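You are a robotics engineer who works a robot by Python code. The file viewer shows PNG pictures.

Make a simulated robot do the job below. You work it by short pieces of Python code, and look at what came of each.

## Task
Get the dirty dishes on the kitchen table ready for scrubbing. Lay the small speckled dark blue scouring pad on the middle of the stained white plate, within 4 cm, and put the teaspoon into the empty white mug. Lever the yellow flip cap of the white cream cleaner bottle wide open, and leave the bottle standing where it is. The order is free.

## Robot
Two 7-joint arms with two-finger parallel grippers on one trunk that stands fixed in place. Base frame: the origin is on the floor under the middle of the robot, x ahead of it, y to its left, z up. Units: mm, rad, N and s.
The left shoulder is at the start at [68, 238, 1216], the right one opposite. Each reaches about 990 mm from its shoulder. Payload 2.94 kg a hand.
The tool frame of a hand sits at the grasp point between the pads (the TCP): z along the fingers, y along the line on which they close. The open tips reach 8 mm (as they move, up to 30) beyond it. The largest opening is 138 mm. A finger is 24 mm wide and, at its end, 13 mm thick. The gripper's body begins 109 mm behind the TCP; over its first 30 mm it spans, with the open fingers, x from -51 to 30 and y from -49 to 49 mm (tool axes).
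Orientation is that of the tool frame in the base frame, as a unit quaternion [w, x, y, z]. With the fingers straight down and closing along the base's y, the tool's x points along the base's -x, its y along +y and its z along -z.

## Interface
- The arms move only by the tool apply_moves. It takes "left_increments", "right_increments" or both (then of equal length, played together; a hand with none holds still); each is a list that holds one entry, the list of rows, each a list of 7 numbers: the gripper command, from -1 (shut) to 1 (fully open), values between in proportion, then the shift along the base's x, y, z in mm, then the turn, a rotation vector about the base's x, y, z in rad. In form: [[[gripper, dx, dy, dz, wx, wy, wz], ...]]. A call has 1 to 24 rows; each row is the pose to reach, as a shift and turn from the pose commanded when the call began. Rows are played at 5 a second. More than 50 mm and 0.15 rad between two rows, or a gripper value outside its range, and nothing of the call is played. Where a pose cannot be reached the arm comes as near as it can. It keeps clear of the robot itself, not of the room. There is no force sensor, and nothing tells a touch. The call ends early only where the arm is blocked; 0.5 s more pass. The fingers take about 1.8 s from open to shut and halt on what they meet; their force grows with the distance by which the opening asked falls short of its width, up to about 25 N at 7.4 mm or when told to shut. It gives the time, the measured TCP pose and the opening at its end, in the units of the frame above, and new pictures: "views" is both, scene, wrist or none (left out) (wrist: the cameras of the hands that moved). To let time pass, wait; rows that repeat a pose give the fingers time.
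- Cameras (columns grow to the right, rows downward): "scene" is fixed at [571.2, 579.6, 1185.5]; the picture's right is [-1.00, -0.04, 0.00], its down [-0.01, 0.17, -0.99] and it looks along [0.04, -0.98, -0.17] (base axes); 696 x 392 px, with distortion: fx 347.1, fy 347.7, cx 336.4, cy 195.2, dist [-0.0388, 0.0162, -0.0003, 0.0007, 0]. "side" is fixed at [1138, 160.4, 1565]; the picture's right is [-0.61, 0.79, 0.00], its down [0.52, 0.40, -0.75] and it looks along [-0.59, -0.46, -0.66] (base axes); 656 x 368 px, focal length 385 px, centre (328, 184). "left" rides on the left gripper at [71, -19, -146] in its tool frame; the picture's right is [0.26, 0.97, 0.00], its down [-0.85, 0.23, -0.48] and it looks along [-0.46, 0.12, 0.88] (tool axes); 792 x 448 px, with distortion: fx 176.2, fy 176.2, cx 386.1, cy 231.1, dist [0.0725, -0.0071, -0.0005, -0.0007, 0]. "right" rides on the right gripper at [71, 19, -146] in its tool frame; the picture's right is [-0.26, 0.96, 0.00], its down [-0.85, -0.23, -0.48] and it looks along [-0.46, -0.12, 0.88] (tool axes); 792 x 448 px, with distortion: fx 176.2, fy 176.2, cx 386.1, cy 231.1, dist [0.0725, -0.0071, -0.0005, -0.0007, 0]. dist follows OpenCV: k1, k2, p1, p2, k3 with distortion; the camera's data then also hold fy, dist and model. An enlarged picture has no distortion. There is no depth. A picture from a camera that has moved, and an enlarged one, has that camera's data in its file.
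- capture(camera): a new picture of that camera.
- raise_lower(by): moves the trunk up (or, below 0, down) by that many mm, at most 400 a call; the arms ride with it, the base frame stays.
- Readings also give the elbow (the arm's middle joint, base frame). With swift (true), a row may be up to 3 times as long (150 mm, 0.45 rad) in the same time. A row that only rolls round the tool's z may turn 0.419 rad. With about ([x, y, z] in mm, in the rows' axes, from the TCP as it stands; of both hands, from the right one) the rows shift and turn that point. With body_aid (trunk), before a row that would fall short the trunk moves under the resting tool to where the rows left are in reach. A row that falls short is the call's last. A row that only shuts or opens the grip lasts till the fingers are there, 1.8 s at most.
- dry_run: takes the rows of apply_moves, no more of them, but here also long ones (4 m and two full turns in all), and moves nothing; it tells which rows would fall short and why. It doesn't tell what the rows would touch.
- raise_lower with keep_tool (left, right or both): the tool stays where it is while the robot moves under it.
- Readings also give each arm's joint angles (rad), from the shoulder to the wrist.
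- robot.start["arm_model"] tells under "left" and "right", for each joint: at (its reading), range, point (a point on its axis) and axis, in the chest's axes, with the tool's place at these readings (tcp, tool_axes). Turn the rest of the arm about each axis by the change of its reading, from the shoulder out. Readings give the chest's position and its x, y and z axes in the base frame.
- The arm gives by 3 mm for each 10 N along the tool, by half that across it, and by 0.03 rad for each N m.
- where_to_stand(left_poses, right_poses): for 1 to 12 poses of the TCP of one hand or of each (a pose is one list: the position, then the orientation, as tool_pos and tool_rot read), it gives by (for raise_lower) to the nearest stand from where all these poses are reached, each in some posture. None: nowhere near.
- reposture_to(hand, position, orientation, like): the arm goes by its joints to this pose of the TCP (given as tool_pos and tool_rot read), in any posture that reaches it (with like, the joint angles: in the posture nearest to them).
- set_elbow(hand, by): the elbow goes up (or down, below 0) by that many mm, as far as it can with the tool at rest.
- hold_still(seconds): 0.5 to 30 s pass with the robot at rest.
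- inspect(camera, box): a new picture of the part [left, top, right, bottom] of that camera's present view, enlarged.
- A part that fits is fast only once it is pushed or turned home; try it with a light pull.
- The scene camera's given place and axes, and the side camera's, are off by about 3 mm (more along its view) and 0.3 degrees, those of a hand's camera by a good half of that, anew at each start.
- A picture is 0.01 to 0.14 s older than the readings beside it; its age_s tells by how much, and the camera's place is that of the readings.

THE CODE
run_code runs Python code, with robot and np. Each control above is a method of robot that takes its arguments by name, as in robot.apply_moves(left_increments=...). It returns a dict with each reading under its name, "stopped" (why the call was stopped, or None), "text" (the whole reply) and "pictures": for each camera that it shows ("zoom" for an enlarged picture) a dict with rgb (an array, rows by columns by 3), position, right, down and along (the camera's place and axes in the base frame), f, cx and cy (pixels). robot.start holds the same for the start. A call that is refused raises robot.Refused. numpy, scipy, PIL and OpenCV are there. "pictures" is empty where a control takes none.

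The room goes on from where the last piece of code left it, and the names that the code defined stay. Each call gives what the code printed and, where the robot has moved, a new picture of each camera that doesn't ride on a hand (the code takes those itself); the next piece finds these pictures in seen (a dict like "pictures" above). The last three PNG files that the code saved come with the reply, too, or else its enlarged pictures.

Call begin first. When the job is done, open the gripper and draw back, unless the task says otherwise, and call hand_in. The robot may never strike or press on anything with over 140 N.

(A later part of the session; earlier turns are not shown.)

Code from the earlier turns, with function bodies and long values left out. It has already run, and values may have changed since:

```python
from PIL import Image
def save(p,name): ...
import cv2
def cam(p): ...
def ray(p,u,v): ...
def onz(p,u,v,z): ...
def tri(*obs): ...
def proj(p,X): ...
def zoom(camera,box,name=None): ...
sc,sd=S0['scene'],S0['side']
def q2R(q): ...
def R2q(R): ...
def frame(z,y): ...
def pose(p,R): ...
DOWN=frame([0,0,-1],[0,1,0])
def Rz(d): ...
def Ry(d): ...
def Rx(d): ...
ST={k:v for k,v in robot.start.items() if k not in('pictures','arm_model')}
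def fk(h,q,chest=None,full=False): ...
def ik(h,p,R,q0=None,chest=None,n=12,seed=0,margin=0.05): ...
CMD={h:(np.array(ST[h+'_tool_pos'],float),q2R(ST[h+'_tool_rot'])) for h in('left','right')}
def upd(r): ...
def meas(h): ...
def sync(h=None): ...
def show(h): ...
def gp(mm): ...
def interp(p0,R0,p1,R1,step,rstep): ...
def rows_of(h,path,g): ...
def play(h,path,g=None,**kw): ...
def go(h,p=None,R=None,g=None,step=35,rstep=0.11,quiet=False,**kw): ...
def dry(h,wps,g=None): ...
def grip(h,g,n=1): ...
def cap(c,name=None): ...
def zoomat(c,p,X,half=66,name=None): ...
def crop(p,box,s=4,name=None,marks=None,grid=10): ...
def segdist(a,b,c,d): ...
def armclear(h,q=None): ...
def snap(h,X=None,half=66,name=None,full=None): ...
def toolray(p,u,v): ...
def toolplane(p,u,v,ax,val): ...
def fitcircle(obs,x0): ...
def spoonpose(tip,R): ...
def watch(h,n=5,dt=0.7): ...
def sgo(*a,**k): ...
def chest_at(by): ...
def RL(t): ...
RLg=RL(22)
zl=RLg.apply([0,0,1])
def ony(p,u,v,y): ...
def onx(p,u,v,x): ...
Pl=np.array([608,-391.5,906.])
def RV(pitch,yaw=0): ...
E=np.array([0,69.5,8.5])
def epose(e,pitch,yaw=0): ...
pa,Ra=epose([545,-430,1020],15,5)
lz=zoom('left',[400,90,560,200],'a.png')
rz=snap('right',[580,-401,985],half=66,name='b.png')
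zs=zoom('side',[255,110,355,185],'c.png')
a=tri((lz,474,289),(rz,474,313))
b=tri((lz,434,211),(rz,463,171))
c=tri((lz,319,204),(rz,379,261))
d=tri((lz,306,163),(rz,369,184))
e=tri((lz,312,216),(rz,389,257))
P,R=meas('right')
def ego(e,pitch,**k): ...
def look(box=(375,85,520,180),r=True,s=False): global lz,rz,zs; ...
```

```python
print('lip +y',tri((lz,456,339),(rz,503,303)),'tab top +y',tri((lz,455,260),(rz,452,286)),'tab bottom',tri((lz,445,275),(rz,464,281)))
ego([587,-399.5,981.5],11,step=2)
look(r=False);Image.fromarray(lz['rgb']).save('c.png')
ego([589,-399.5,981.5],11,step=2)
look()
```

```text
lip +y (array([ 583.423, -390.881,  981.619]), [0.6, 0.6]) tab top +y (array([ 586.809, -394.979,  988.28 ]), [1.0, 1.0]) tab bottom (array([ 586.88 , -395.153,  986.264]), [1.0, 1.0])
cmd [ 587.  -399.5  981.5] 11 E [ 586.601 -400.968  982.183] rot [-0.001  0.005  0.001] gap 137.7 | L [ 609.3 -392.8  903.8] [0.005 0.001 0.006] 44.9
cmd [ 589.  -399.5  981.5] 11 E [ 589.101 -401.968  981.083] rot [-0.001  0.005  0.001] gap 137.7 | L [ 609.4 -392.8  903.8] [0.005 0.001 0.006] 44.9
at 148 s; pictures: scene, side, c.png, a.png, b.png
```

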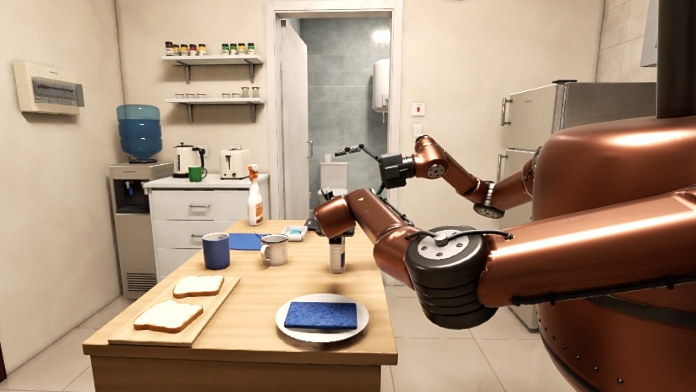

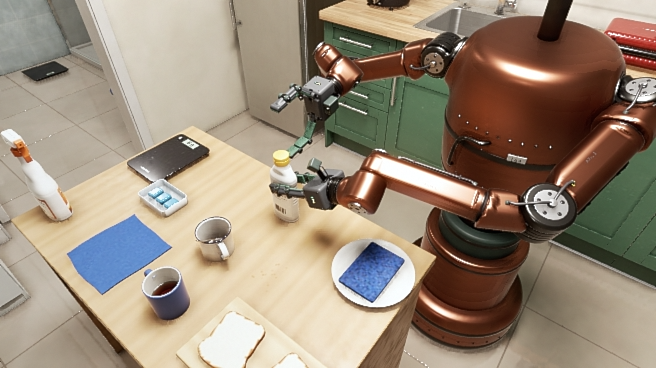

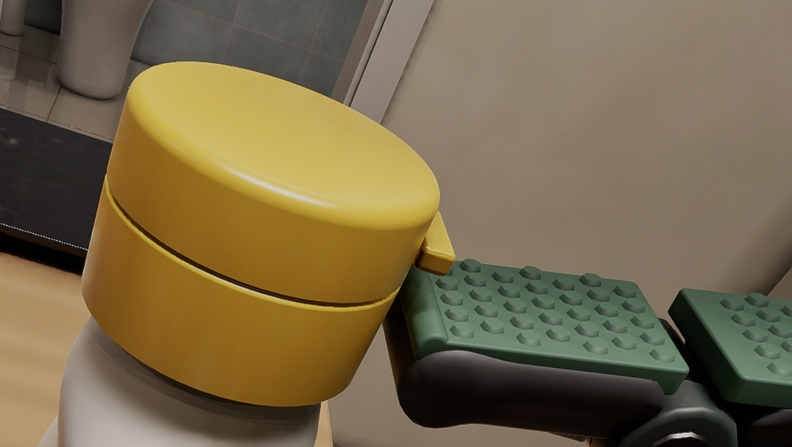

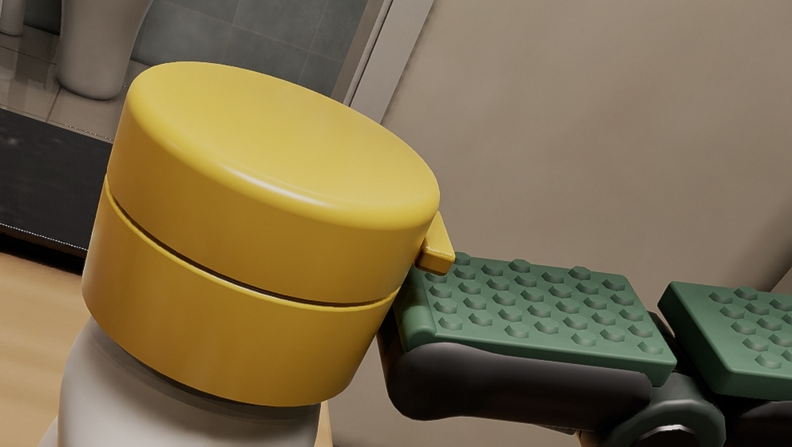

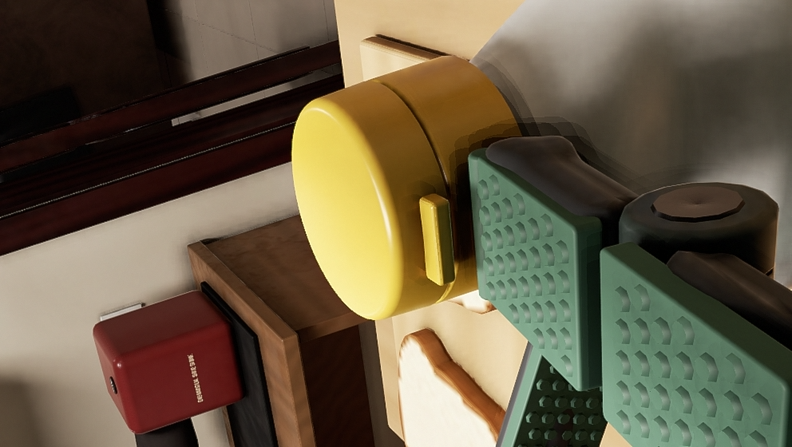

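```python
def shift(a,b,box):
    A=cv2.cvtColor(a['rgb'],cv2.COLOR_RGB2GRAY).astype(np.float32);B=cv2.cvtColor(b['rgb'],cv2.COLOR_RGB2GRAY).astype(np.float32)
    x0,y0,x1,y1=box;T=A[y0:y1,x0:x1]
    m=cv2.matchTemplate(B,T,cv2.TM_CCOEFF_NORMED);_,v,_,l=cv2.minMaxLoc(m);return (l[0]-x0,l[1]-y0,round(v,2))
print('lip +y',tri((lz,421,336),(rz,479,294)),'tab top +y',tri((lz,455,260),(rz,443,286)),'tab bottom',tri((lz,445,275),(rz,455,281)))
ref=lz
for x in(590,591):
    ego([x,-399,981.5],11,step=2);r=robot.hold_still(seconds=0.5);upd(r)
    look();print('bg',shift(ref,lz,(30,20,140,110)),'cap',shift(ref,lz,(100,150,300,330)),'finger',shift(ref,lz,(470,260,690,400)),meas('left')[0])
```

```text
lip +y (array([ 588.896, -389.859,  981.943]), [0.4, 0.4]) tab top +y (array([ 587.581, -394.576,  989.023]), [0.3, 0.3]) tab bottom (array([ 587.664, -394.733,  987.019]), [0.3, 0.3])
cmd [ 590.  -399.   981.5] 11 E [ 589.754 -401.668  981.372] rot [-0.001  0.003  0.001] gap 137.7 | L [ 609.3 -392.8  903.8] [0.004 0.001 0.004] 44.9
bg (0, 0, 1.0) cap (0, 0, 1.0) finger (-2, -2, 0.99) [ 609.3 -392.8  903.8]
cmd [ 591.  -399.   981.5] 11 E [ 589.201 -400.668  980.783] rot [-0.001  0.005  0.001] gap 138.0 | L [ 610.2 -393.   905.2] [0.003 0.002 0.005] 44.9
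bg (0, 1, 0.99) cap (0, 0, 1.0) finger (-7, 1, 0.99) [ 610.2 -392.9  905.2]
at 150 s; pictures: scene, side, a.png, b.png
```

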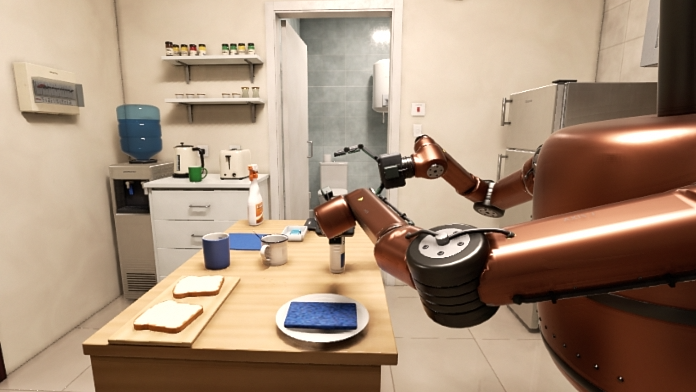

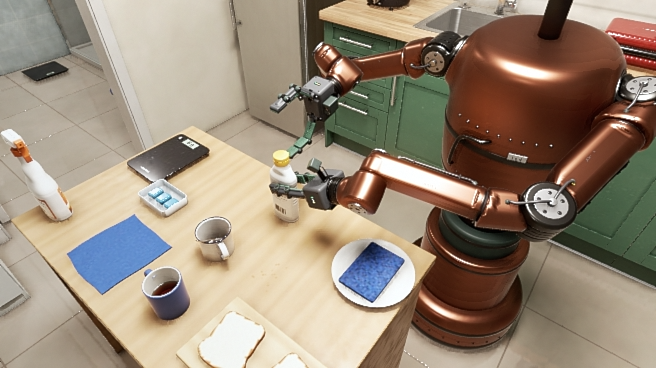

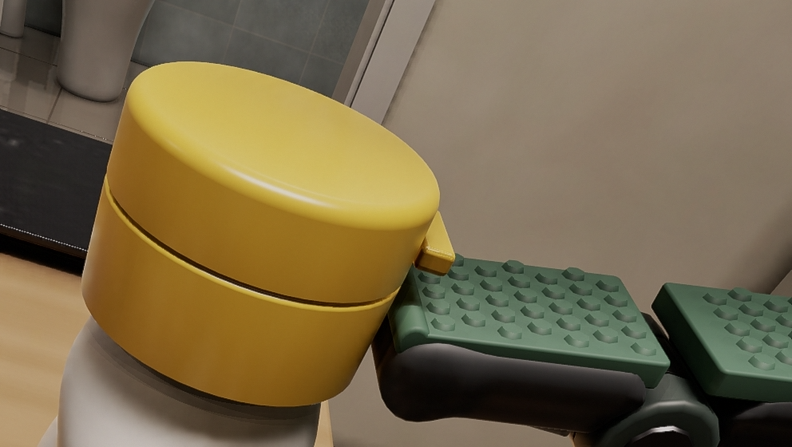

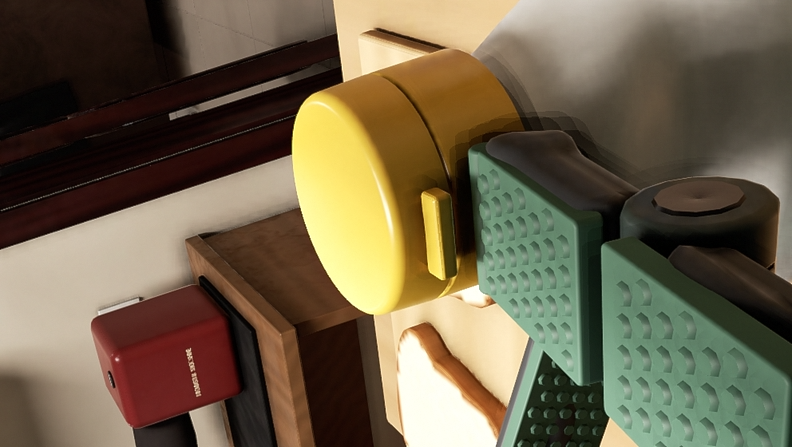

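```python
for z in(985.5,988):
    ego([591,-399,z],11,step=2);r=robot.hold_still(seconds=0.5);upd(r)
    look(r=(z==988));print('bg',shift(ref,lz,(30,20,140,110)),'cap',shift(ref,lz,(100,250,300,400)),'finger',shift(ref,lz,(470,260,690,400)),meas('left')[0])
    if z==985.5: Image.fromarray(lz['rgb']).save('c.png')
```

```text
cmd [ 591.  -399.   985.5] 11 E [ 592.3   -401.44   985.999] rot [-0.002  0.008  0.   ] gap 138.0 | L [ 610.3 -393.2  905.3] [0.003 0.004 0.004] 44.9
bg (0, 0, 0.99) cap (0, 0, 0.99) finger (13, -30, 0.96) [ 610.3 -393.1  905.3]
cmd [ 591. -399.  988.] 11 E [ 590.    -401.14   987.599] rot [-0.002  0.008  0.   ] gap 138.0 | L [ 608.3 -392.7  905.1] [0.001 0.006 0.004] 44.9
bg (-2, 2, 0.98) cap (0, 0, 0.92) finger (17, -35, 0.94) [ 608.4 -392.5  905.1]
at 153 s; pictures: scene, side, c.png, a.png, b.png
```

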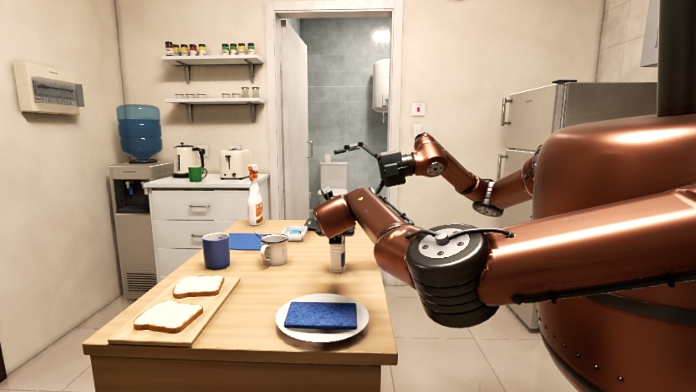

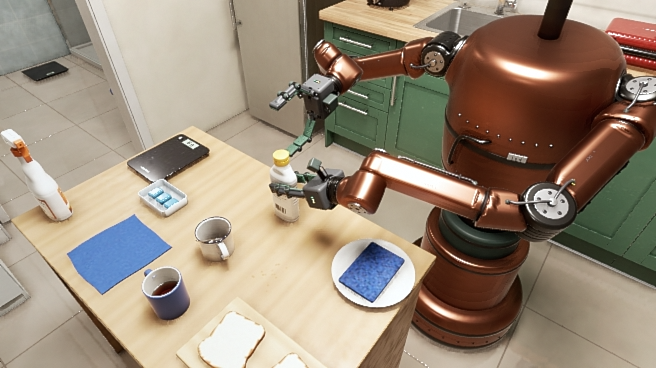

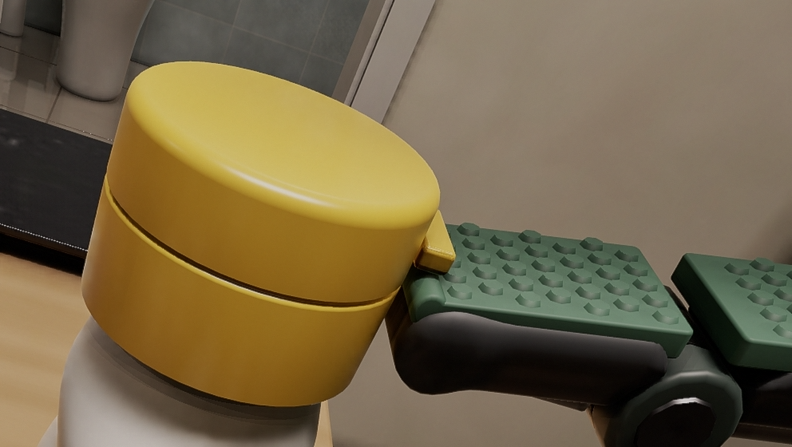

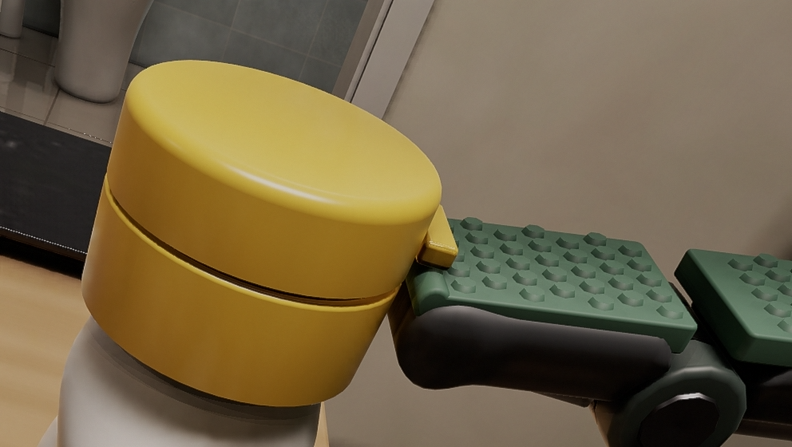

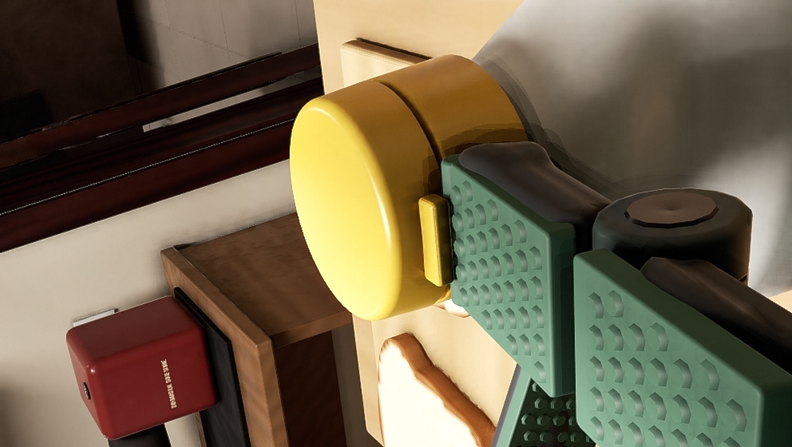

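```python
for x,z in((591.3,990),(591.6,992)):
    ego([x,-399,z],11,step=1);r=robot.hold_still(seconds=0.5);upd(r)
    look(r=(z==992));print('bg',shift(ref,lz,(30,20,140,110)),'cap',shift(ref,lz,(70,300,300,420)),'finger',shift(ref,lz,(470,260,690,400)),meas('left')[0])
    if z==990: Image.fromarray(lz['rgb']).save('c.png')
```

```text
cmd [ 591.3 -399.   990. ] 11 E [ 590.039 -400.68   990.988] rot [-0.004  0.006  0.   ] gap 138.0 | L [ 608.8 -393.1  904.8] [0.003 0.002 0.005] 44.9
bg (-7, -1, 0.9) cap (0, 0, 0.99) finger (36, -72, 0.88) [ 608.8 -393.1  904.8]
cmd [ 591.6 -399.   992. ] 11 E [ 590.262 -402.009  992.394] rot [-0.003  0.007  0.001] gap 138.0 | L [ 608.9 -393.1  904.8] [0.001 0.005 0.002] 44.9
bg (-7, -1, 0.88) cap (0, 0, 0.99) finger (43, -86, 0.87) [ 608.9 -393.1  904.8]
at 156 s; pictures: scene, side, c.png, a.png, b.png
```

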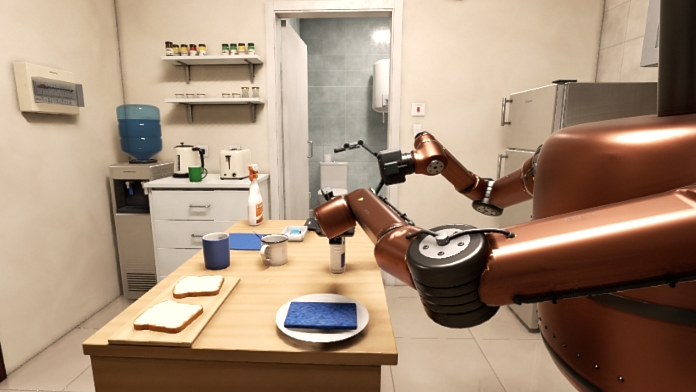

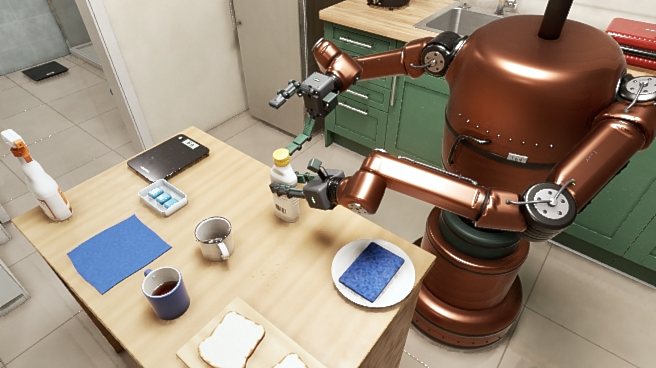

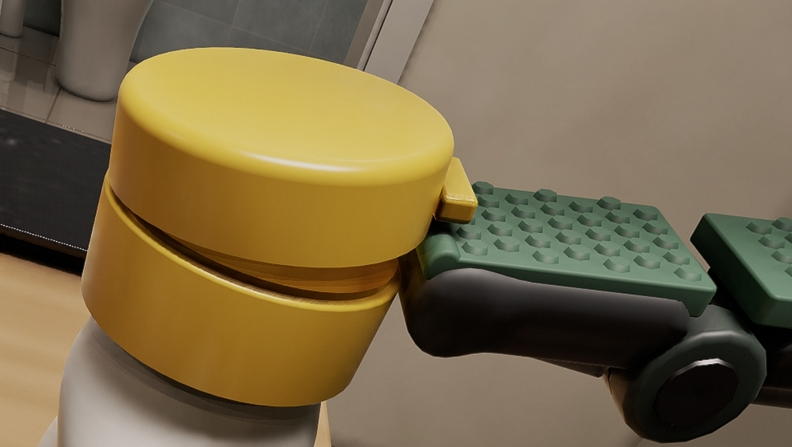

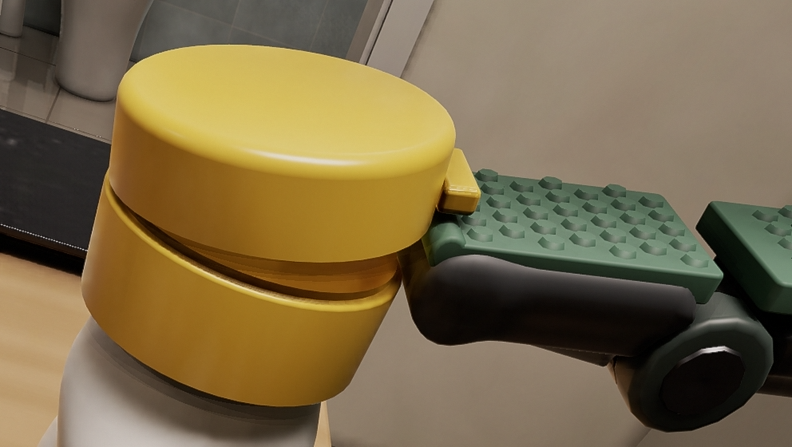

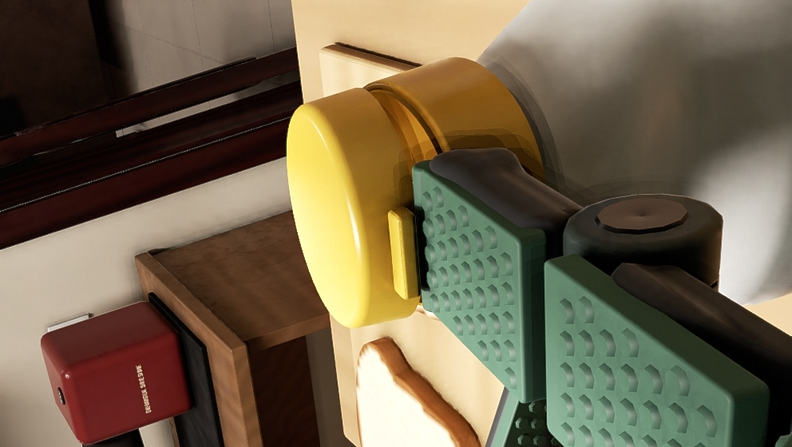

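```python
play('left',[CMD['left']]*2,[gp(40.5)]*2)
for x,z in((592.5,995),(593.7,998.4),(595,1001.5)):
    ego([x,-399,z],11,step=1.7)
BOX=(340,50,520,180)
look(BOX,r=False);Image.fromarray(lz['rgb']).save('c.png')
ego([593.5,-399,997],11,step=2);r=robot.hold_still(seconds=0.5);upd(r)
look(BOX)
```

```text
cmd [ 592.5 -399.   995. ] 11 E [ 592.315 -400.608  996.082] rot [-0.003  0.005  0.001] gap 137.4 | L [ 609.1 -392.6  904.8] [0.003 0.004 0.003] 44.9
cmd [ 593.7 -399.   998.4] 11 E [ 594.015 -401.508  999.482] rot [-0.003  0.005  0.001] gap 137.4 | L [ 609.2 -392.7  904.9] [0.005 0.003 0.005] 44.9
cmd [ 595.  -399.  1001.5] 11 E [ 595.417 -401.637 1002.267] rot [-0.002  0.002  0.002] gap 137.4 | L [ 609.2 -392.7  904.9] [0.005 0.006 0.003] 44.9
cmd [ 593.5 -399.   997. ] 11 E [ 593.717 -400.937  996.967] rot [-0.002  0.002  0.002] gap 137.4 | L [ 609.2 -392.6  904.9] [0.001 0.005 0.002] 44.9
at 161 s; pictures: scene, side, c.png, a.png, b.png
```

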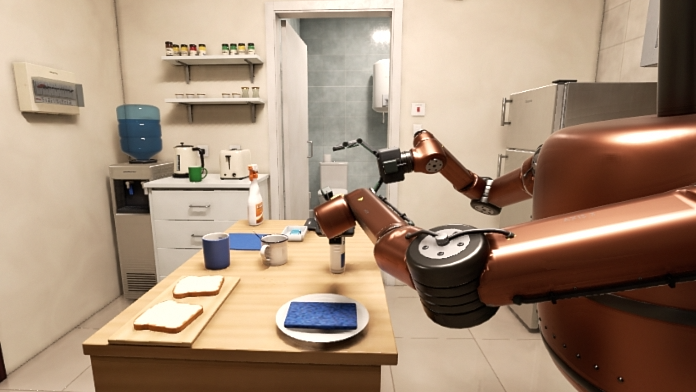

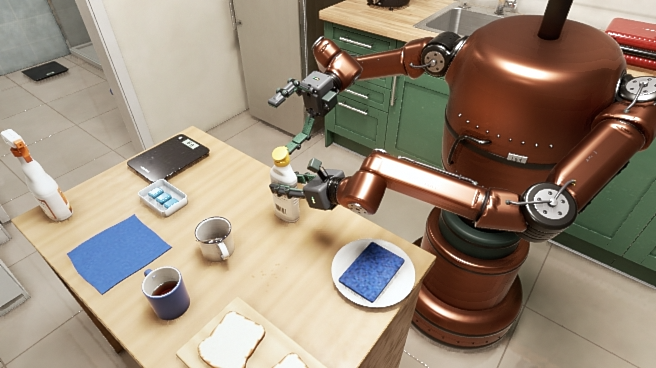

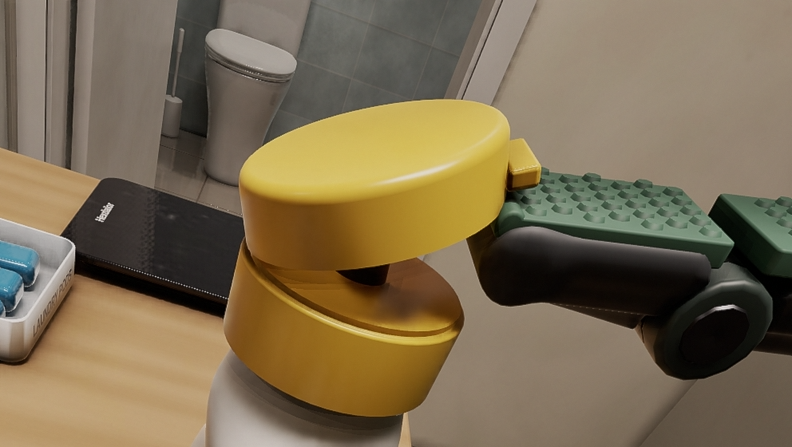

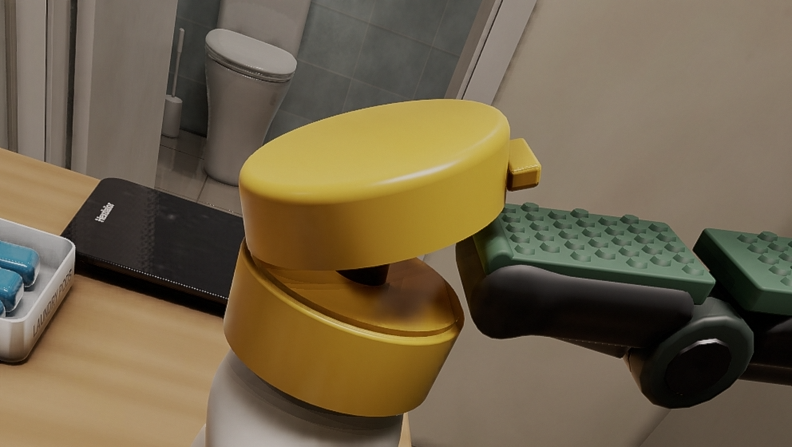

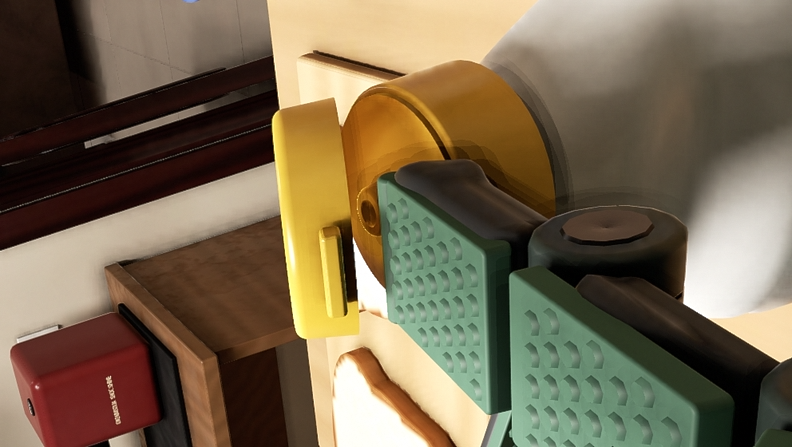

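```python
H=np.array([629.3,-399.5,981.3])
def arc(phi,r=33): a=np.radians(phi);return H+r*np.array([-np.cos(a),0,np.sin(a)])
ego([593.5,-399.5,995.5],11,step=2)
ego([599,-399.5,997],11,step=1.5)
BOX=(280,15,520,190)
for ph,pi in((35,11),(45,12),(55,13)):
    ego(arc(ph),pi,step=2)
look(BOX,r=False);Image.fromarray(lz['rgb']).save('c.png')
for ph,pi in((65,15),(75,18),(85,21)):
    ego(arc(ph),pi,step=3,rstep=0.02)
look(BOX)
```

```text
cmd [ 593.5 -399.5  995.5] 11 E [ 593.617 -400.837  996.867] rot [-0.002  0.002  0.002] gap 137.4 | L [ 609.2 -392.7  904.9] [0.003 0.004 0.004] 44.9
cmd [ 599.  -399.5  997. ] 11 E [ 598.717 -400.237  997.867] rot [-0.002  0.002  0.002] gap 137.4 | L [ 609.2 -392.7  904.9] [0.001 0.005 0.002] 44.9
cmd [ 602.268 -399.5   1000.228] 11 E [ 602.815 -401.108  999.682] rot [-0.003  0.005  0.001] gap 137.4 | L [ 609.2 -392.7  904.9] [0.001 0.005 0.002] 44.9
cmd [ 605.965 -399.5   1004.635] 12 E [ 605.491 -402.711 1005.276] rot [-0.003  0.004 -0.001] gap 137.4 | L [ 609.5 -392.4  904.6] [0.002 0.006 0.003] 44.9
cmd [ 610.372 -399.5   1008.332] 13 E [ 610.467 -401.63  1007.589] rot [0.001 0.003 0.001] gap 137.4 | L [ 609.4 -392.4  904.5] [0.001 0.005 0.002] 44.9
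cmd [ 615.354 -399.5   1011.208] 15 E [ 615.574 -401.1   1011.118] rot [0.    0.005 0.   ] gap 137.4 | L [ 609.3 -392.3  904.5] [0.003 0.004 0.003] 44.9
cmd [ 620.759 -399.5   1013.176] 18 E [ 621.794 -401.732 1012.077] rot [0.001 0.    0.001] gap 137.4 | L [ 609.3 -392.5  904.6] [0.003 0.004 0.003] 44.9
cmd [ 626.424 -399.5   1014.174] 21 E [ 626.841 -401.366 1013.617] rot [-0.001  0.003 -0.001] gap 137.4 | L [ 609.4 -392.4  904.5] [0.003 0.004 0.004] 44.9
at 169 s; pictures: scene, side, c.png, a.png, b.png
```

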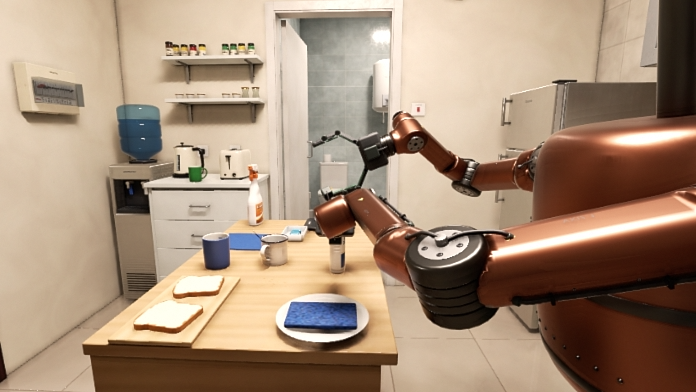

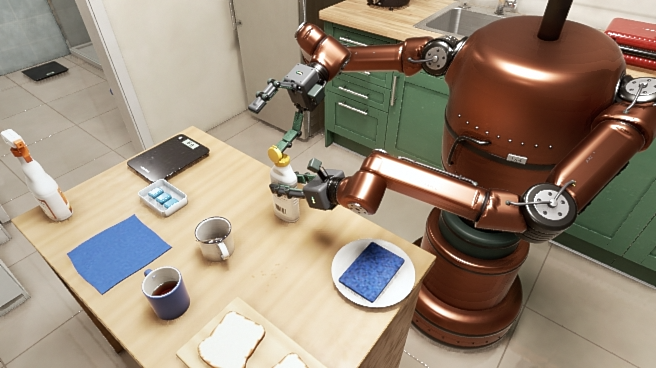

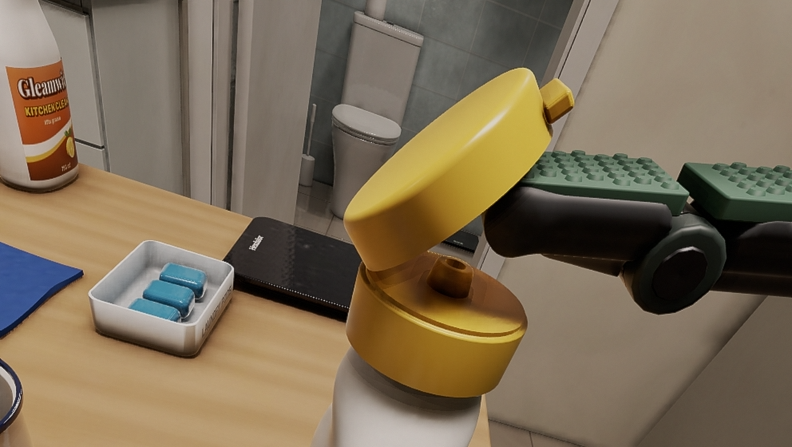

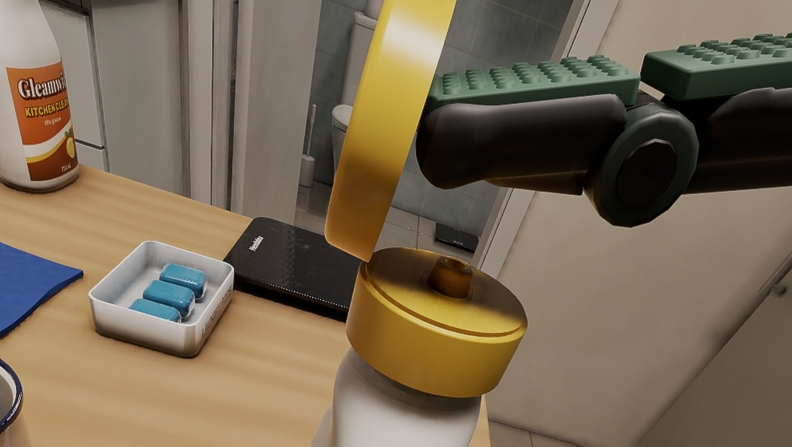

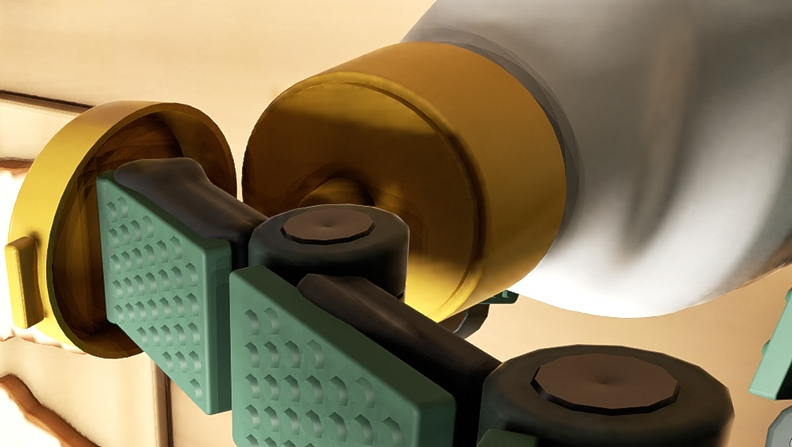

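```python
r=dry('right',[epose(arc(ph),pi) for ph,pi in((100,28),(120,38),(140,48),(165,58))])
BOX=(240,25,500,200)
ref=zoom('left',BOX)
def chk():
    cur=zoom('left',BOX,'a.png')
    print('   bg',shift(ref,cur,(60,330,250,440)),'base',shift(ref,cur,(455,290,600,420)));return cur
Image.fromarray(ref['rgb']).save('c.png')
if 'every row' in r['text']:
    for ph,pi in((95,26),(103,30),(111,34)):
        ego(arc(ph),pi,step=4,rstep=0.015);cur=chk()
rz=snap('right',[630,-401,995],half=66,name='b.png')
```

```text
every row is in reach
cmd [ 632.176 -399.5   1014.174] 26 E [ 632.79  -400.162 1015.076] rot [-0.001  0.007 -0.001] gap 137.4 | L [ 609.4 -392.5  904.6] [0.003 0.004 0.003] 44.9
   bg (0, 0, 1.0) base (0, 0, 0.99)
cmd [ 636.723 -399.5   1013.454] 30 E [ 637.667 -400.719 1014.423] rot [-0.002  0.002 -0.001] gap 137.4 | L [ 609.4 -392.4  904.5] [0.003 0.004 0.003] 44.9
   bg (0, 0, 1.0) base (0, 0, 0.99)
cmd [ 641.126 -399.5   1012.108] 34 E [ 641.5   -401.857 1013.674] rot [-0.001  0.005 -0.001] gap 137.4 | L [ 609.4 -392.5  904.5] [0.003 0.004 0.004] 44.9
   bg (0, 0, 1.0) base (0, 0, 0.98)
at 174 s; pictures: scene, side, c.png, a.png, b.png
```

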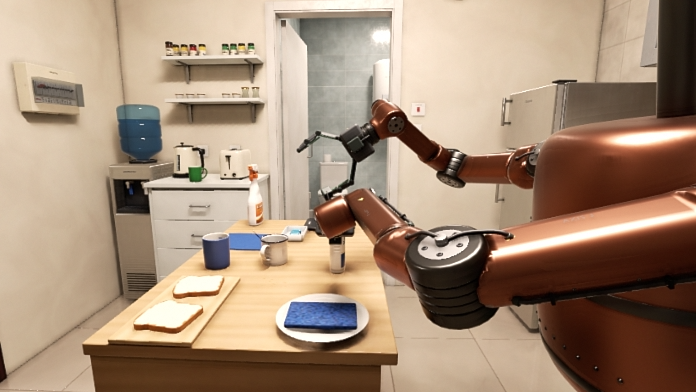

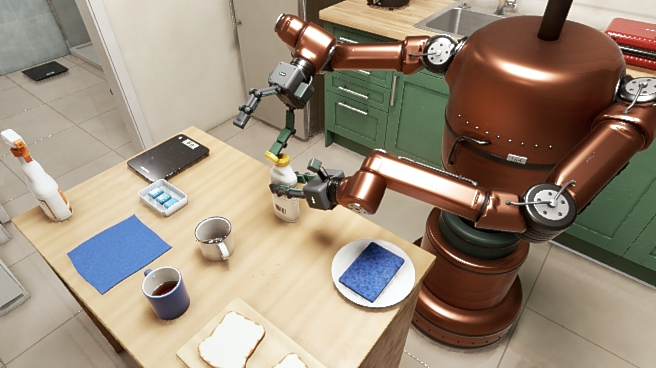

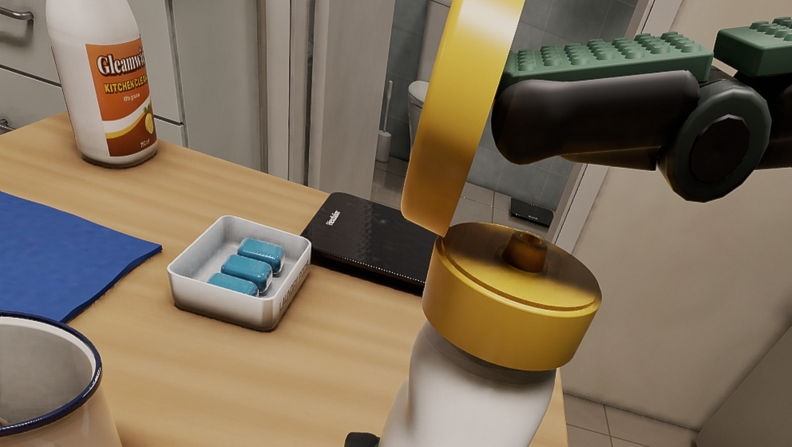

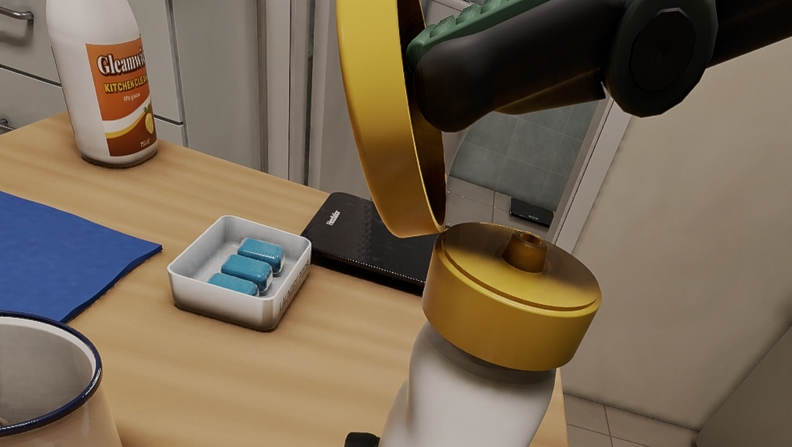

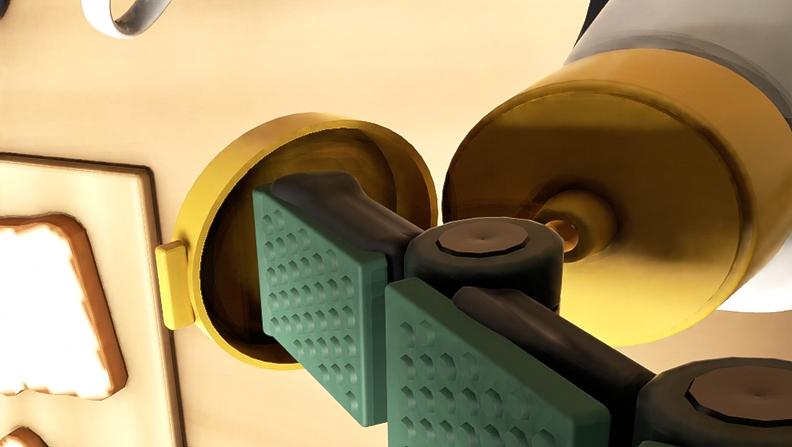

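```python
for ph in range(115,156,4):
    pi=34+(ph-111)*0.5
    ego(arc(ph,32),pi,step=3,rstep=0.02)
    cur=zoom('left',BOX,'a.png')
    b=shift(ref,cur,(60,330,200,440));c=shift(ref,cur,(470,290,600,420));print('   ',ph,'bg',b,'base',c)
    if max(abs(b[0]),abs(b[1]),abs(c[0]),abs(c[1]))>=2: break
rz=snap('right',[630,-401,990],half=66,name='b.png')
zs=zoom('side',[250,130,320,180],'c.png')
```

```text
cmd [ 642.824 -399.5   1010.302] 36.0 E [ 641.455 -401.637 1010.328] rot [-0.002  0.004  0.001] gap 137.4 | L [ 609.4 -392.4  904.5] [0.003 0.004 0.003] 44.9
    115 bg (0, 0, 0.99) base (0, 0, 0.97)
cmd [ 644.814 -399.5   1009.288] 38.0 E [ 643.138 -400.391 1009.026] rot [-0.003  0.006  0.   ] gap 137.4 | L [ 609.5 -392.5  904.5] [0.001 0.005 0.002] 44.9
    119 bg (0, 0, 0.99) base (0, 0, 0.97)
cmd [ 646.728 -399.5   1008.137] 40.0 E [ 645.157 -401.857 1007.98 ] rot [-0.004  0.005 -0.002] gap 137.4 | L [ 609.5 -392.5  904.6] [0.001 0.005 0.002] 44.9
    123 bg (0, 0, 0.99) base (0, 0, 0.96)
cmd [ 648.558 -399.5   1006.856] 42.0 E [ 648.966 -402.134 1006.908] rot [0.001 0.006 0.002] gap 137.4 | L [ 609.5 -392.5  904.6] [0.005 0.005 0.007] 44.9
    127 bg (0, 0, 0.99) base (0, 0, 0.96)
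cmd [ 650.294 -399.5   1005.451] 44.0 E [ 650.711 -402.684 1006.772] rot [-0.003  0.004  0.   ] gap 137.4 | L [ 609.4 -392.5  904.5] [0.007 0.004 0.003] 44.9
    131 bg (0, 0, 0.99) base (0, 0, 0.96)
cmd [ 651.927 -399.5   1003.927] 46.0 E [ 652.82  -402.896 1005.344] rot [-0.003  0.005 -0.001] gap 137.4 | L [ 609.4 -392.5  904.5] [0.007 0.004 0.003] 44.9
    135 bg (0, 0, 0.99) base (0, 0, 0.96)
cmd [ 653.451 -399.5   1002.294] 48.0 E [ 654.22  -401.746 1003.882] rot [-0.001  0.002 -0.001] gap 137.4 | L [ 609.4 -392.5  904.5] [0.007 0.004 0.003] 44.9
    139 bg (0, 0, 0.99) base (0, 0, 0.95)
cmd [ 654.856 -399.5   1000.558] 50.0 E [ 655.328 -400.9   1001.878] rot [0.    0.012 0.   ] gap 138.0 | L [ 609.9 -392.4  904.6] [0.001 0.009 0.003] 44.9
    143 bg (1, -1, 0.99) base (0, 0, 0.95)
cmd [ 656.137 -399.5    998.728] 52.0 E [ 655.037 -400.925 1001.75 ] rot [-0.     0.011  0.004] gap 138.0 | L [ 609.9 -391.2  904.4] [0.003 0.01  0.007] 44.9
    147 bg (1, -2, 0.98) base (0, 0, 0.95)
at 181 s; pictures: scene, side, a.png, b.png, c.png
```

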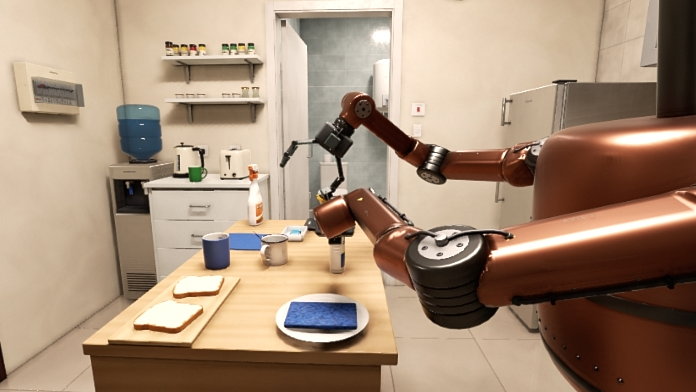

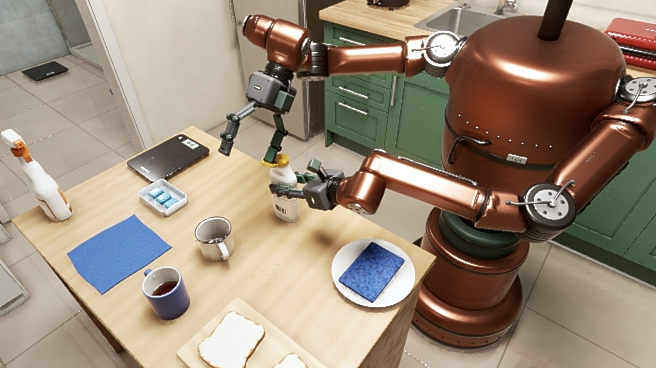

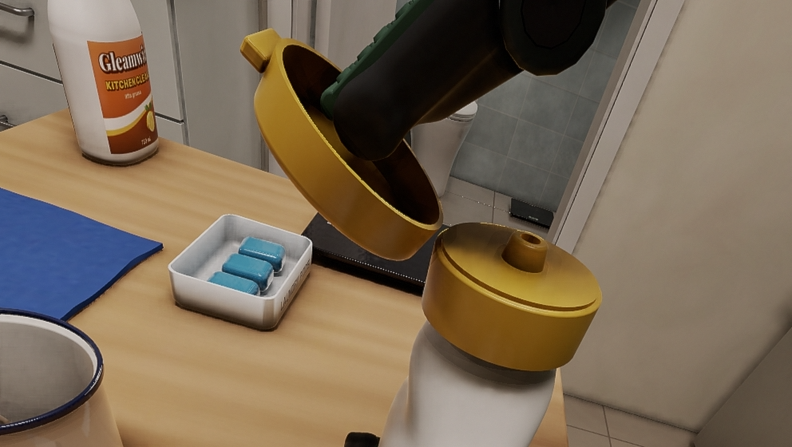

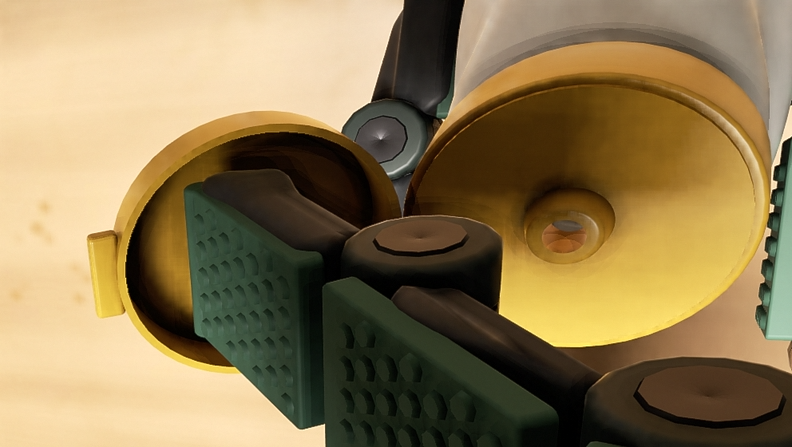

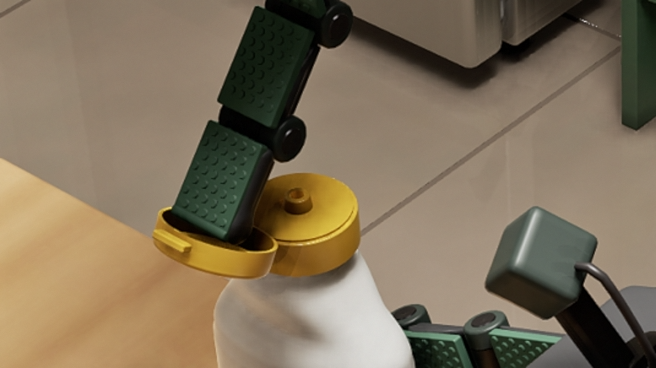

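```python
e0=arc(147,32)
ego(e0+[-5,0,8],52,step=3)
ego(e0+[-25,0,45],50,step=8)
r=robot.hold_still(seconds=1.5);upd(r)
cur=zoom('left',BOX,'a.png')
print(shift(ref,cur,(60,330,200,440)),shift(ref,cur,(470,290,600,420)))
h=ony(cur,441,229,-401);t=ony(cur,283,41,-401);print(h,t,np.degrees(np.arctan2(t[2]-h[2],-(t[0]-h[0]))))
zs=zoom('side',[250,130,320,180],'c.png')
```

```text
cmd [ 651.137 -399.5   1006.728] 52 E [ 652.075 -401.354 1007.506] rot [-0.004 -0.002  0.003] gap 137.7 | L [ 609.3 -391.9  905.4] [0.005 0.003 0.005] 44.9
cmd [ 631.137 -399.5   1043.728] 50 E [ 629.807 -400.888 1043.724] rot [-0.     0.002  0.001] gap 137.7 | L [ 609.4 -391.9  905.4] [0.003 0.002 0.005] 44.9
(0, 0, 0.99) (0, 0, 0.95)
[ 629.688 -401.     985.618] [ 663.733 -401.    1006.227] 148.81159760794924
at 186 s; pictures: scene, side, a.png, c.png
```

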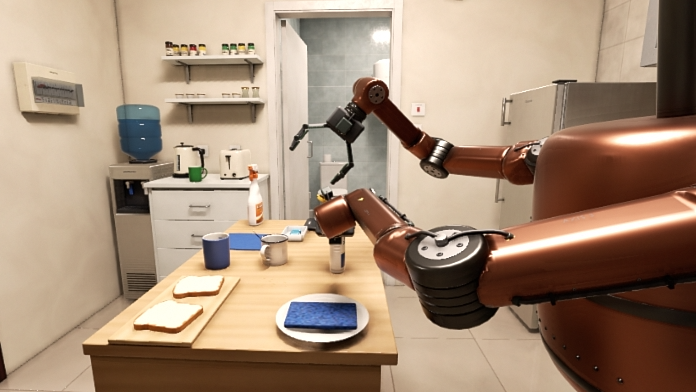

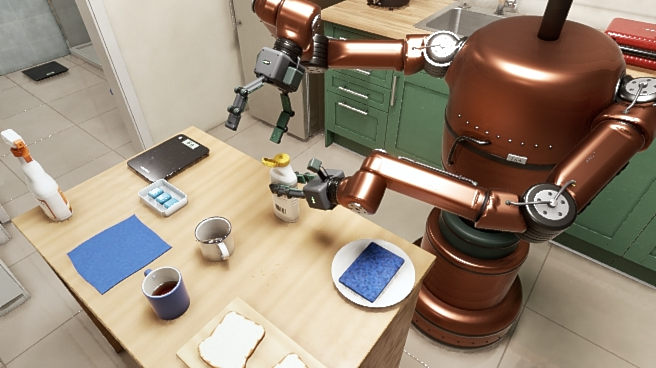

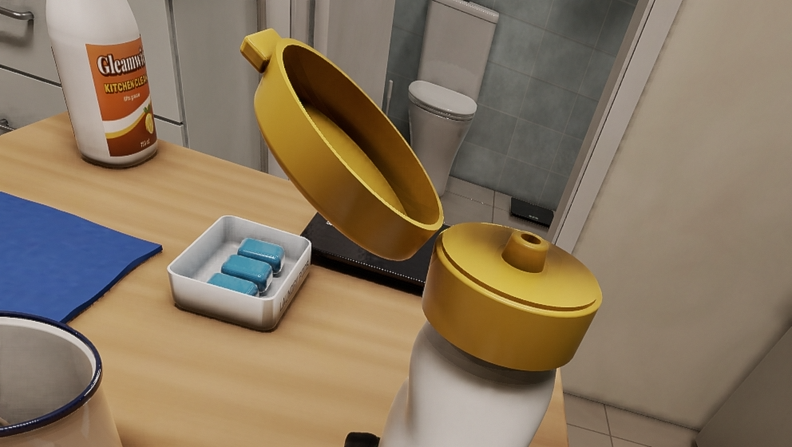

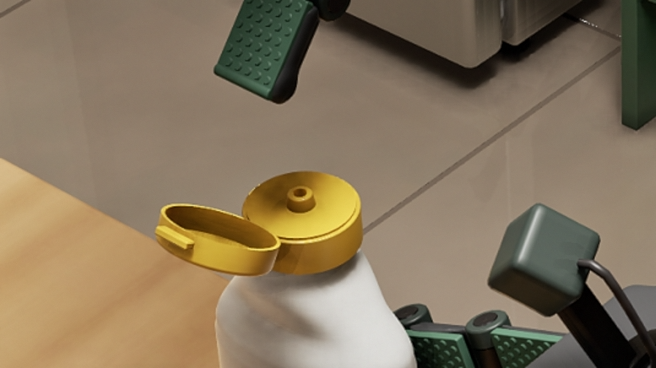

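```python
pr,Rr=CMD['right']
r=dry('right',[(pr+[-60,-40,50],Rr),(pr+[-170,-120,70],Rr)])
if 'every row' in r['text']:
    sgo('right',pr+[-60,-40,50],Rr,step=15);sgo('right',pr+[-170,-120,70],Rr,step=25)
play('left',[CMD['left']]*9,[gp(g) for g in(44,48,52,57,63,72,82,92,92)]);show('left')
r=dry('left',[(Pl-130*zl,RLg),([590,-150,1040],RLg),([540,0,1120],RLg)])
sgo('left',Pl-130*zl,RLg,step=12)
fl=cap('left','a.png')
zs=zoom('side',[180,135,330,270],'b.png')
```

```text
every row is in reach
right p [ 619.6 -439.1 1146.7] err [0.686 0.4   1.786] rot err [-0.     0.006  0.001] z [ 0.638  0.    -0.77 ] y [-0.77  -0.001 -0.638] gap 137.7 q [0.899, 1.452, 0.005, 1.703, -1.78, 1.649, 1.932] elbow [230.3, -595.4, 1133.1]
right p [ 510.7 -522.4 1166.4] err [ 1.786 -2.9    1.486] rot err [-0.     0.002  0.001] z [ 0.641  0.    -0.768] y [-0.768 -0.001 -0.641] gap 137.7 q [0.318, 1.489, 0.703, 1.756, -1.667, 1.766, 1.766] elbow [134.7, -619.5, 1105.6]
left p [ 609.6 -392.1  905.8] err [ 1.6 -0.6 -0.2] rot err [0.003 0.    0.003] z [ 0.003 -0.926 -0.378] y [-1.    -0.003  0.   ] gap 91.5 q [1.407, 0.112, -1.084, 1.25, 1.609, -0.543, 2.667] elbow [438.5, 164.4, 1007.8]
every row is in reach
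left p [ 610.2 -270.5  952.4] err [ 2.2    0.466 -2.299] rot err [ 0.003 -0.002  0.005] z [ 0.005 -0.926 -0.378] y [-1.    -0.005 -0.002] gap 91.5 q [1.353, 0.443, -1.045, 1.63, 1.613, -0.592, 2.787] elbow [450.6, 287.1, 1018.8]
at 197 s; pictures: scene, side, a.png, b.png
```

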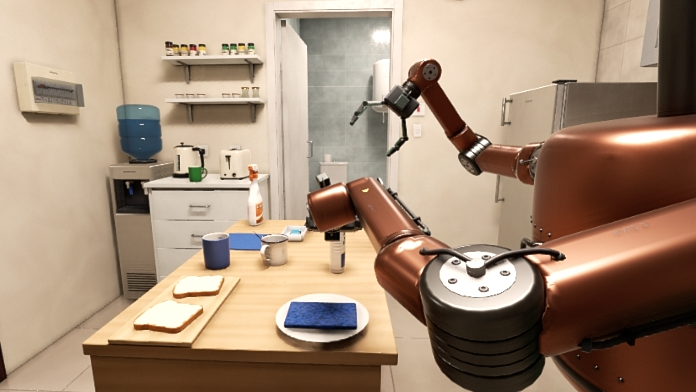

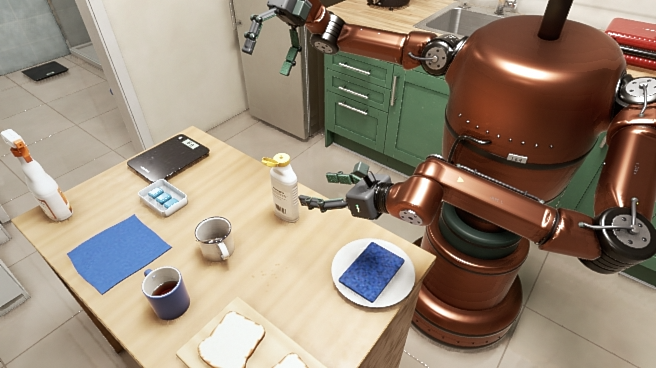

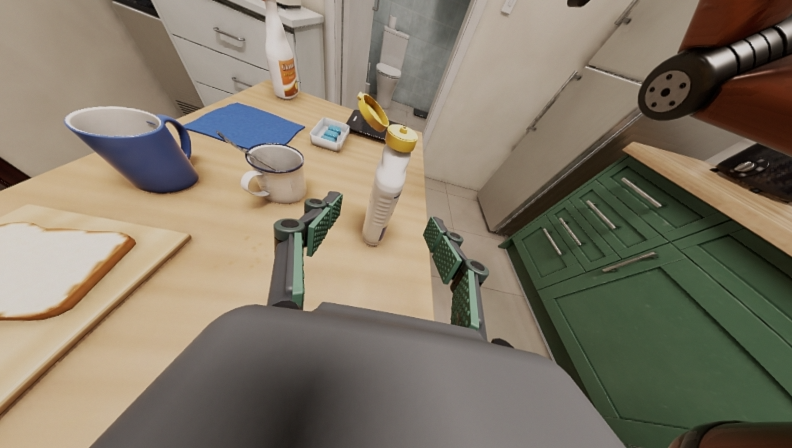

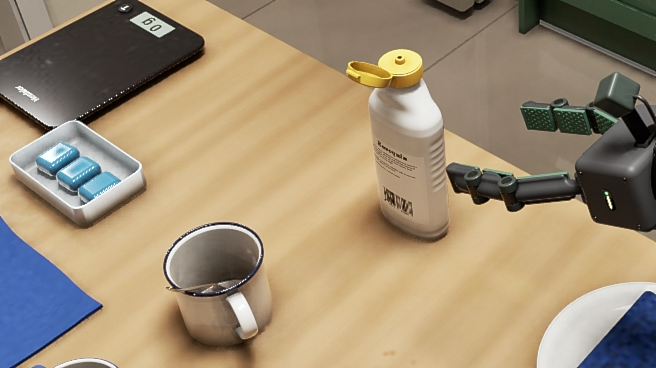

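```python
p0,R0=CMD['left']
path=[(np.array([610,-215,1010.]),RLg)]+interp(np.array([610,-215,1010.]),RLg,np.array([600,-40,1230.]),Ry(-25)*DOWN,200,0.5)
r=dry('left',path+[([480,130,1270],Ry(-25)*DOWN)])
if 'every row' in r['text']:
    sgo('left',[610,-215,1010],RLg,step=20)
    sgo('left',[600,-40,1230],Ry(-25)*DOWN,g=1.0,step=30,rstep=0.09)
    sgo('left',[480,130,1270],Ry(-25)*DOWN,step=30)
r=robot.hold_still(seconds=3);upd(r)
zoom('scene',[195,180,385,350],'a.png')
zoom('side',[170,130,330,270],'b.png')
fs=cap('side')
d=np.abs(cv2.GaussianBlur(fs['rgb'],(3,3),0).astype(int)-cv2.GaussianBlur(sd['rgb'],(3,3),0).astype(int)).max(2)
Image.fromarray(np.vstack([fs['rgb'],np.repeat(np.clip(d*3,0,255).astype(np.uint8)[...,None],3,2)])).save('c.png')
```

```text
every row is in reach
left p [ 611.4 -215.2 1008.3] err [ 1.4 -0.2 -1.7] rot err [ 0.003 -0.002  0.005] z [ 0.005 -0.926 -0.378] y [-1.    -0.005 -0.002] gap 91.5 q [1.367, 0.59, -0.967, 1.751, 1.698, -0.663, 2.805] elbow [447.6, 339.5, 1045.1]
left p [ 599.6  -36.3 1228.2] err [-0.4  3.7 -1.8] rot err [ 0.     0.003 -0.002] z [ 0.42  -0.    -0.908] y [0.002 1.    0.   ] gap 138.2 q [2.189, 0.707, -1.141, 1.667, 1.716, -1.763, 1.47] elbow [403.4, 291.2, 1343.6]
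left p [ 482.4  130.8 1266.8] err [ 2.4  0.8 -3.2] rot err [ 0.     0.001 -0.002] z [ 0.422 -0.    -0.907] y [0.002 1.    0.   ] gap 138.2 q [2.257, 1.216, -1.033, 2.1, 2.033, -1.812, 1.489] elbow [304.0, 453.8, 1359.4]
at 209 s; pictures: scene, side, a.png, b.png, c.png
```

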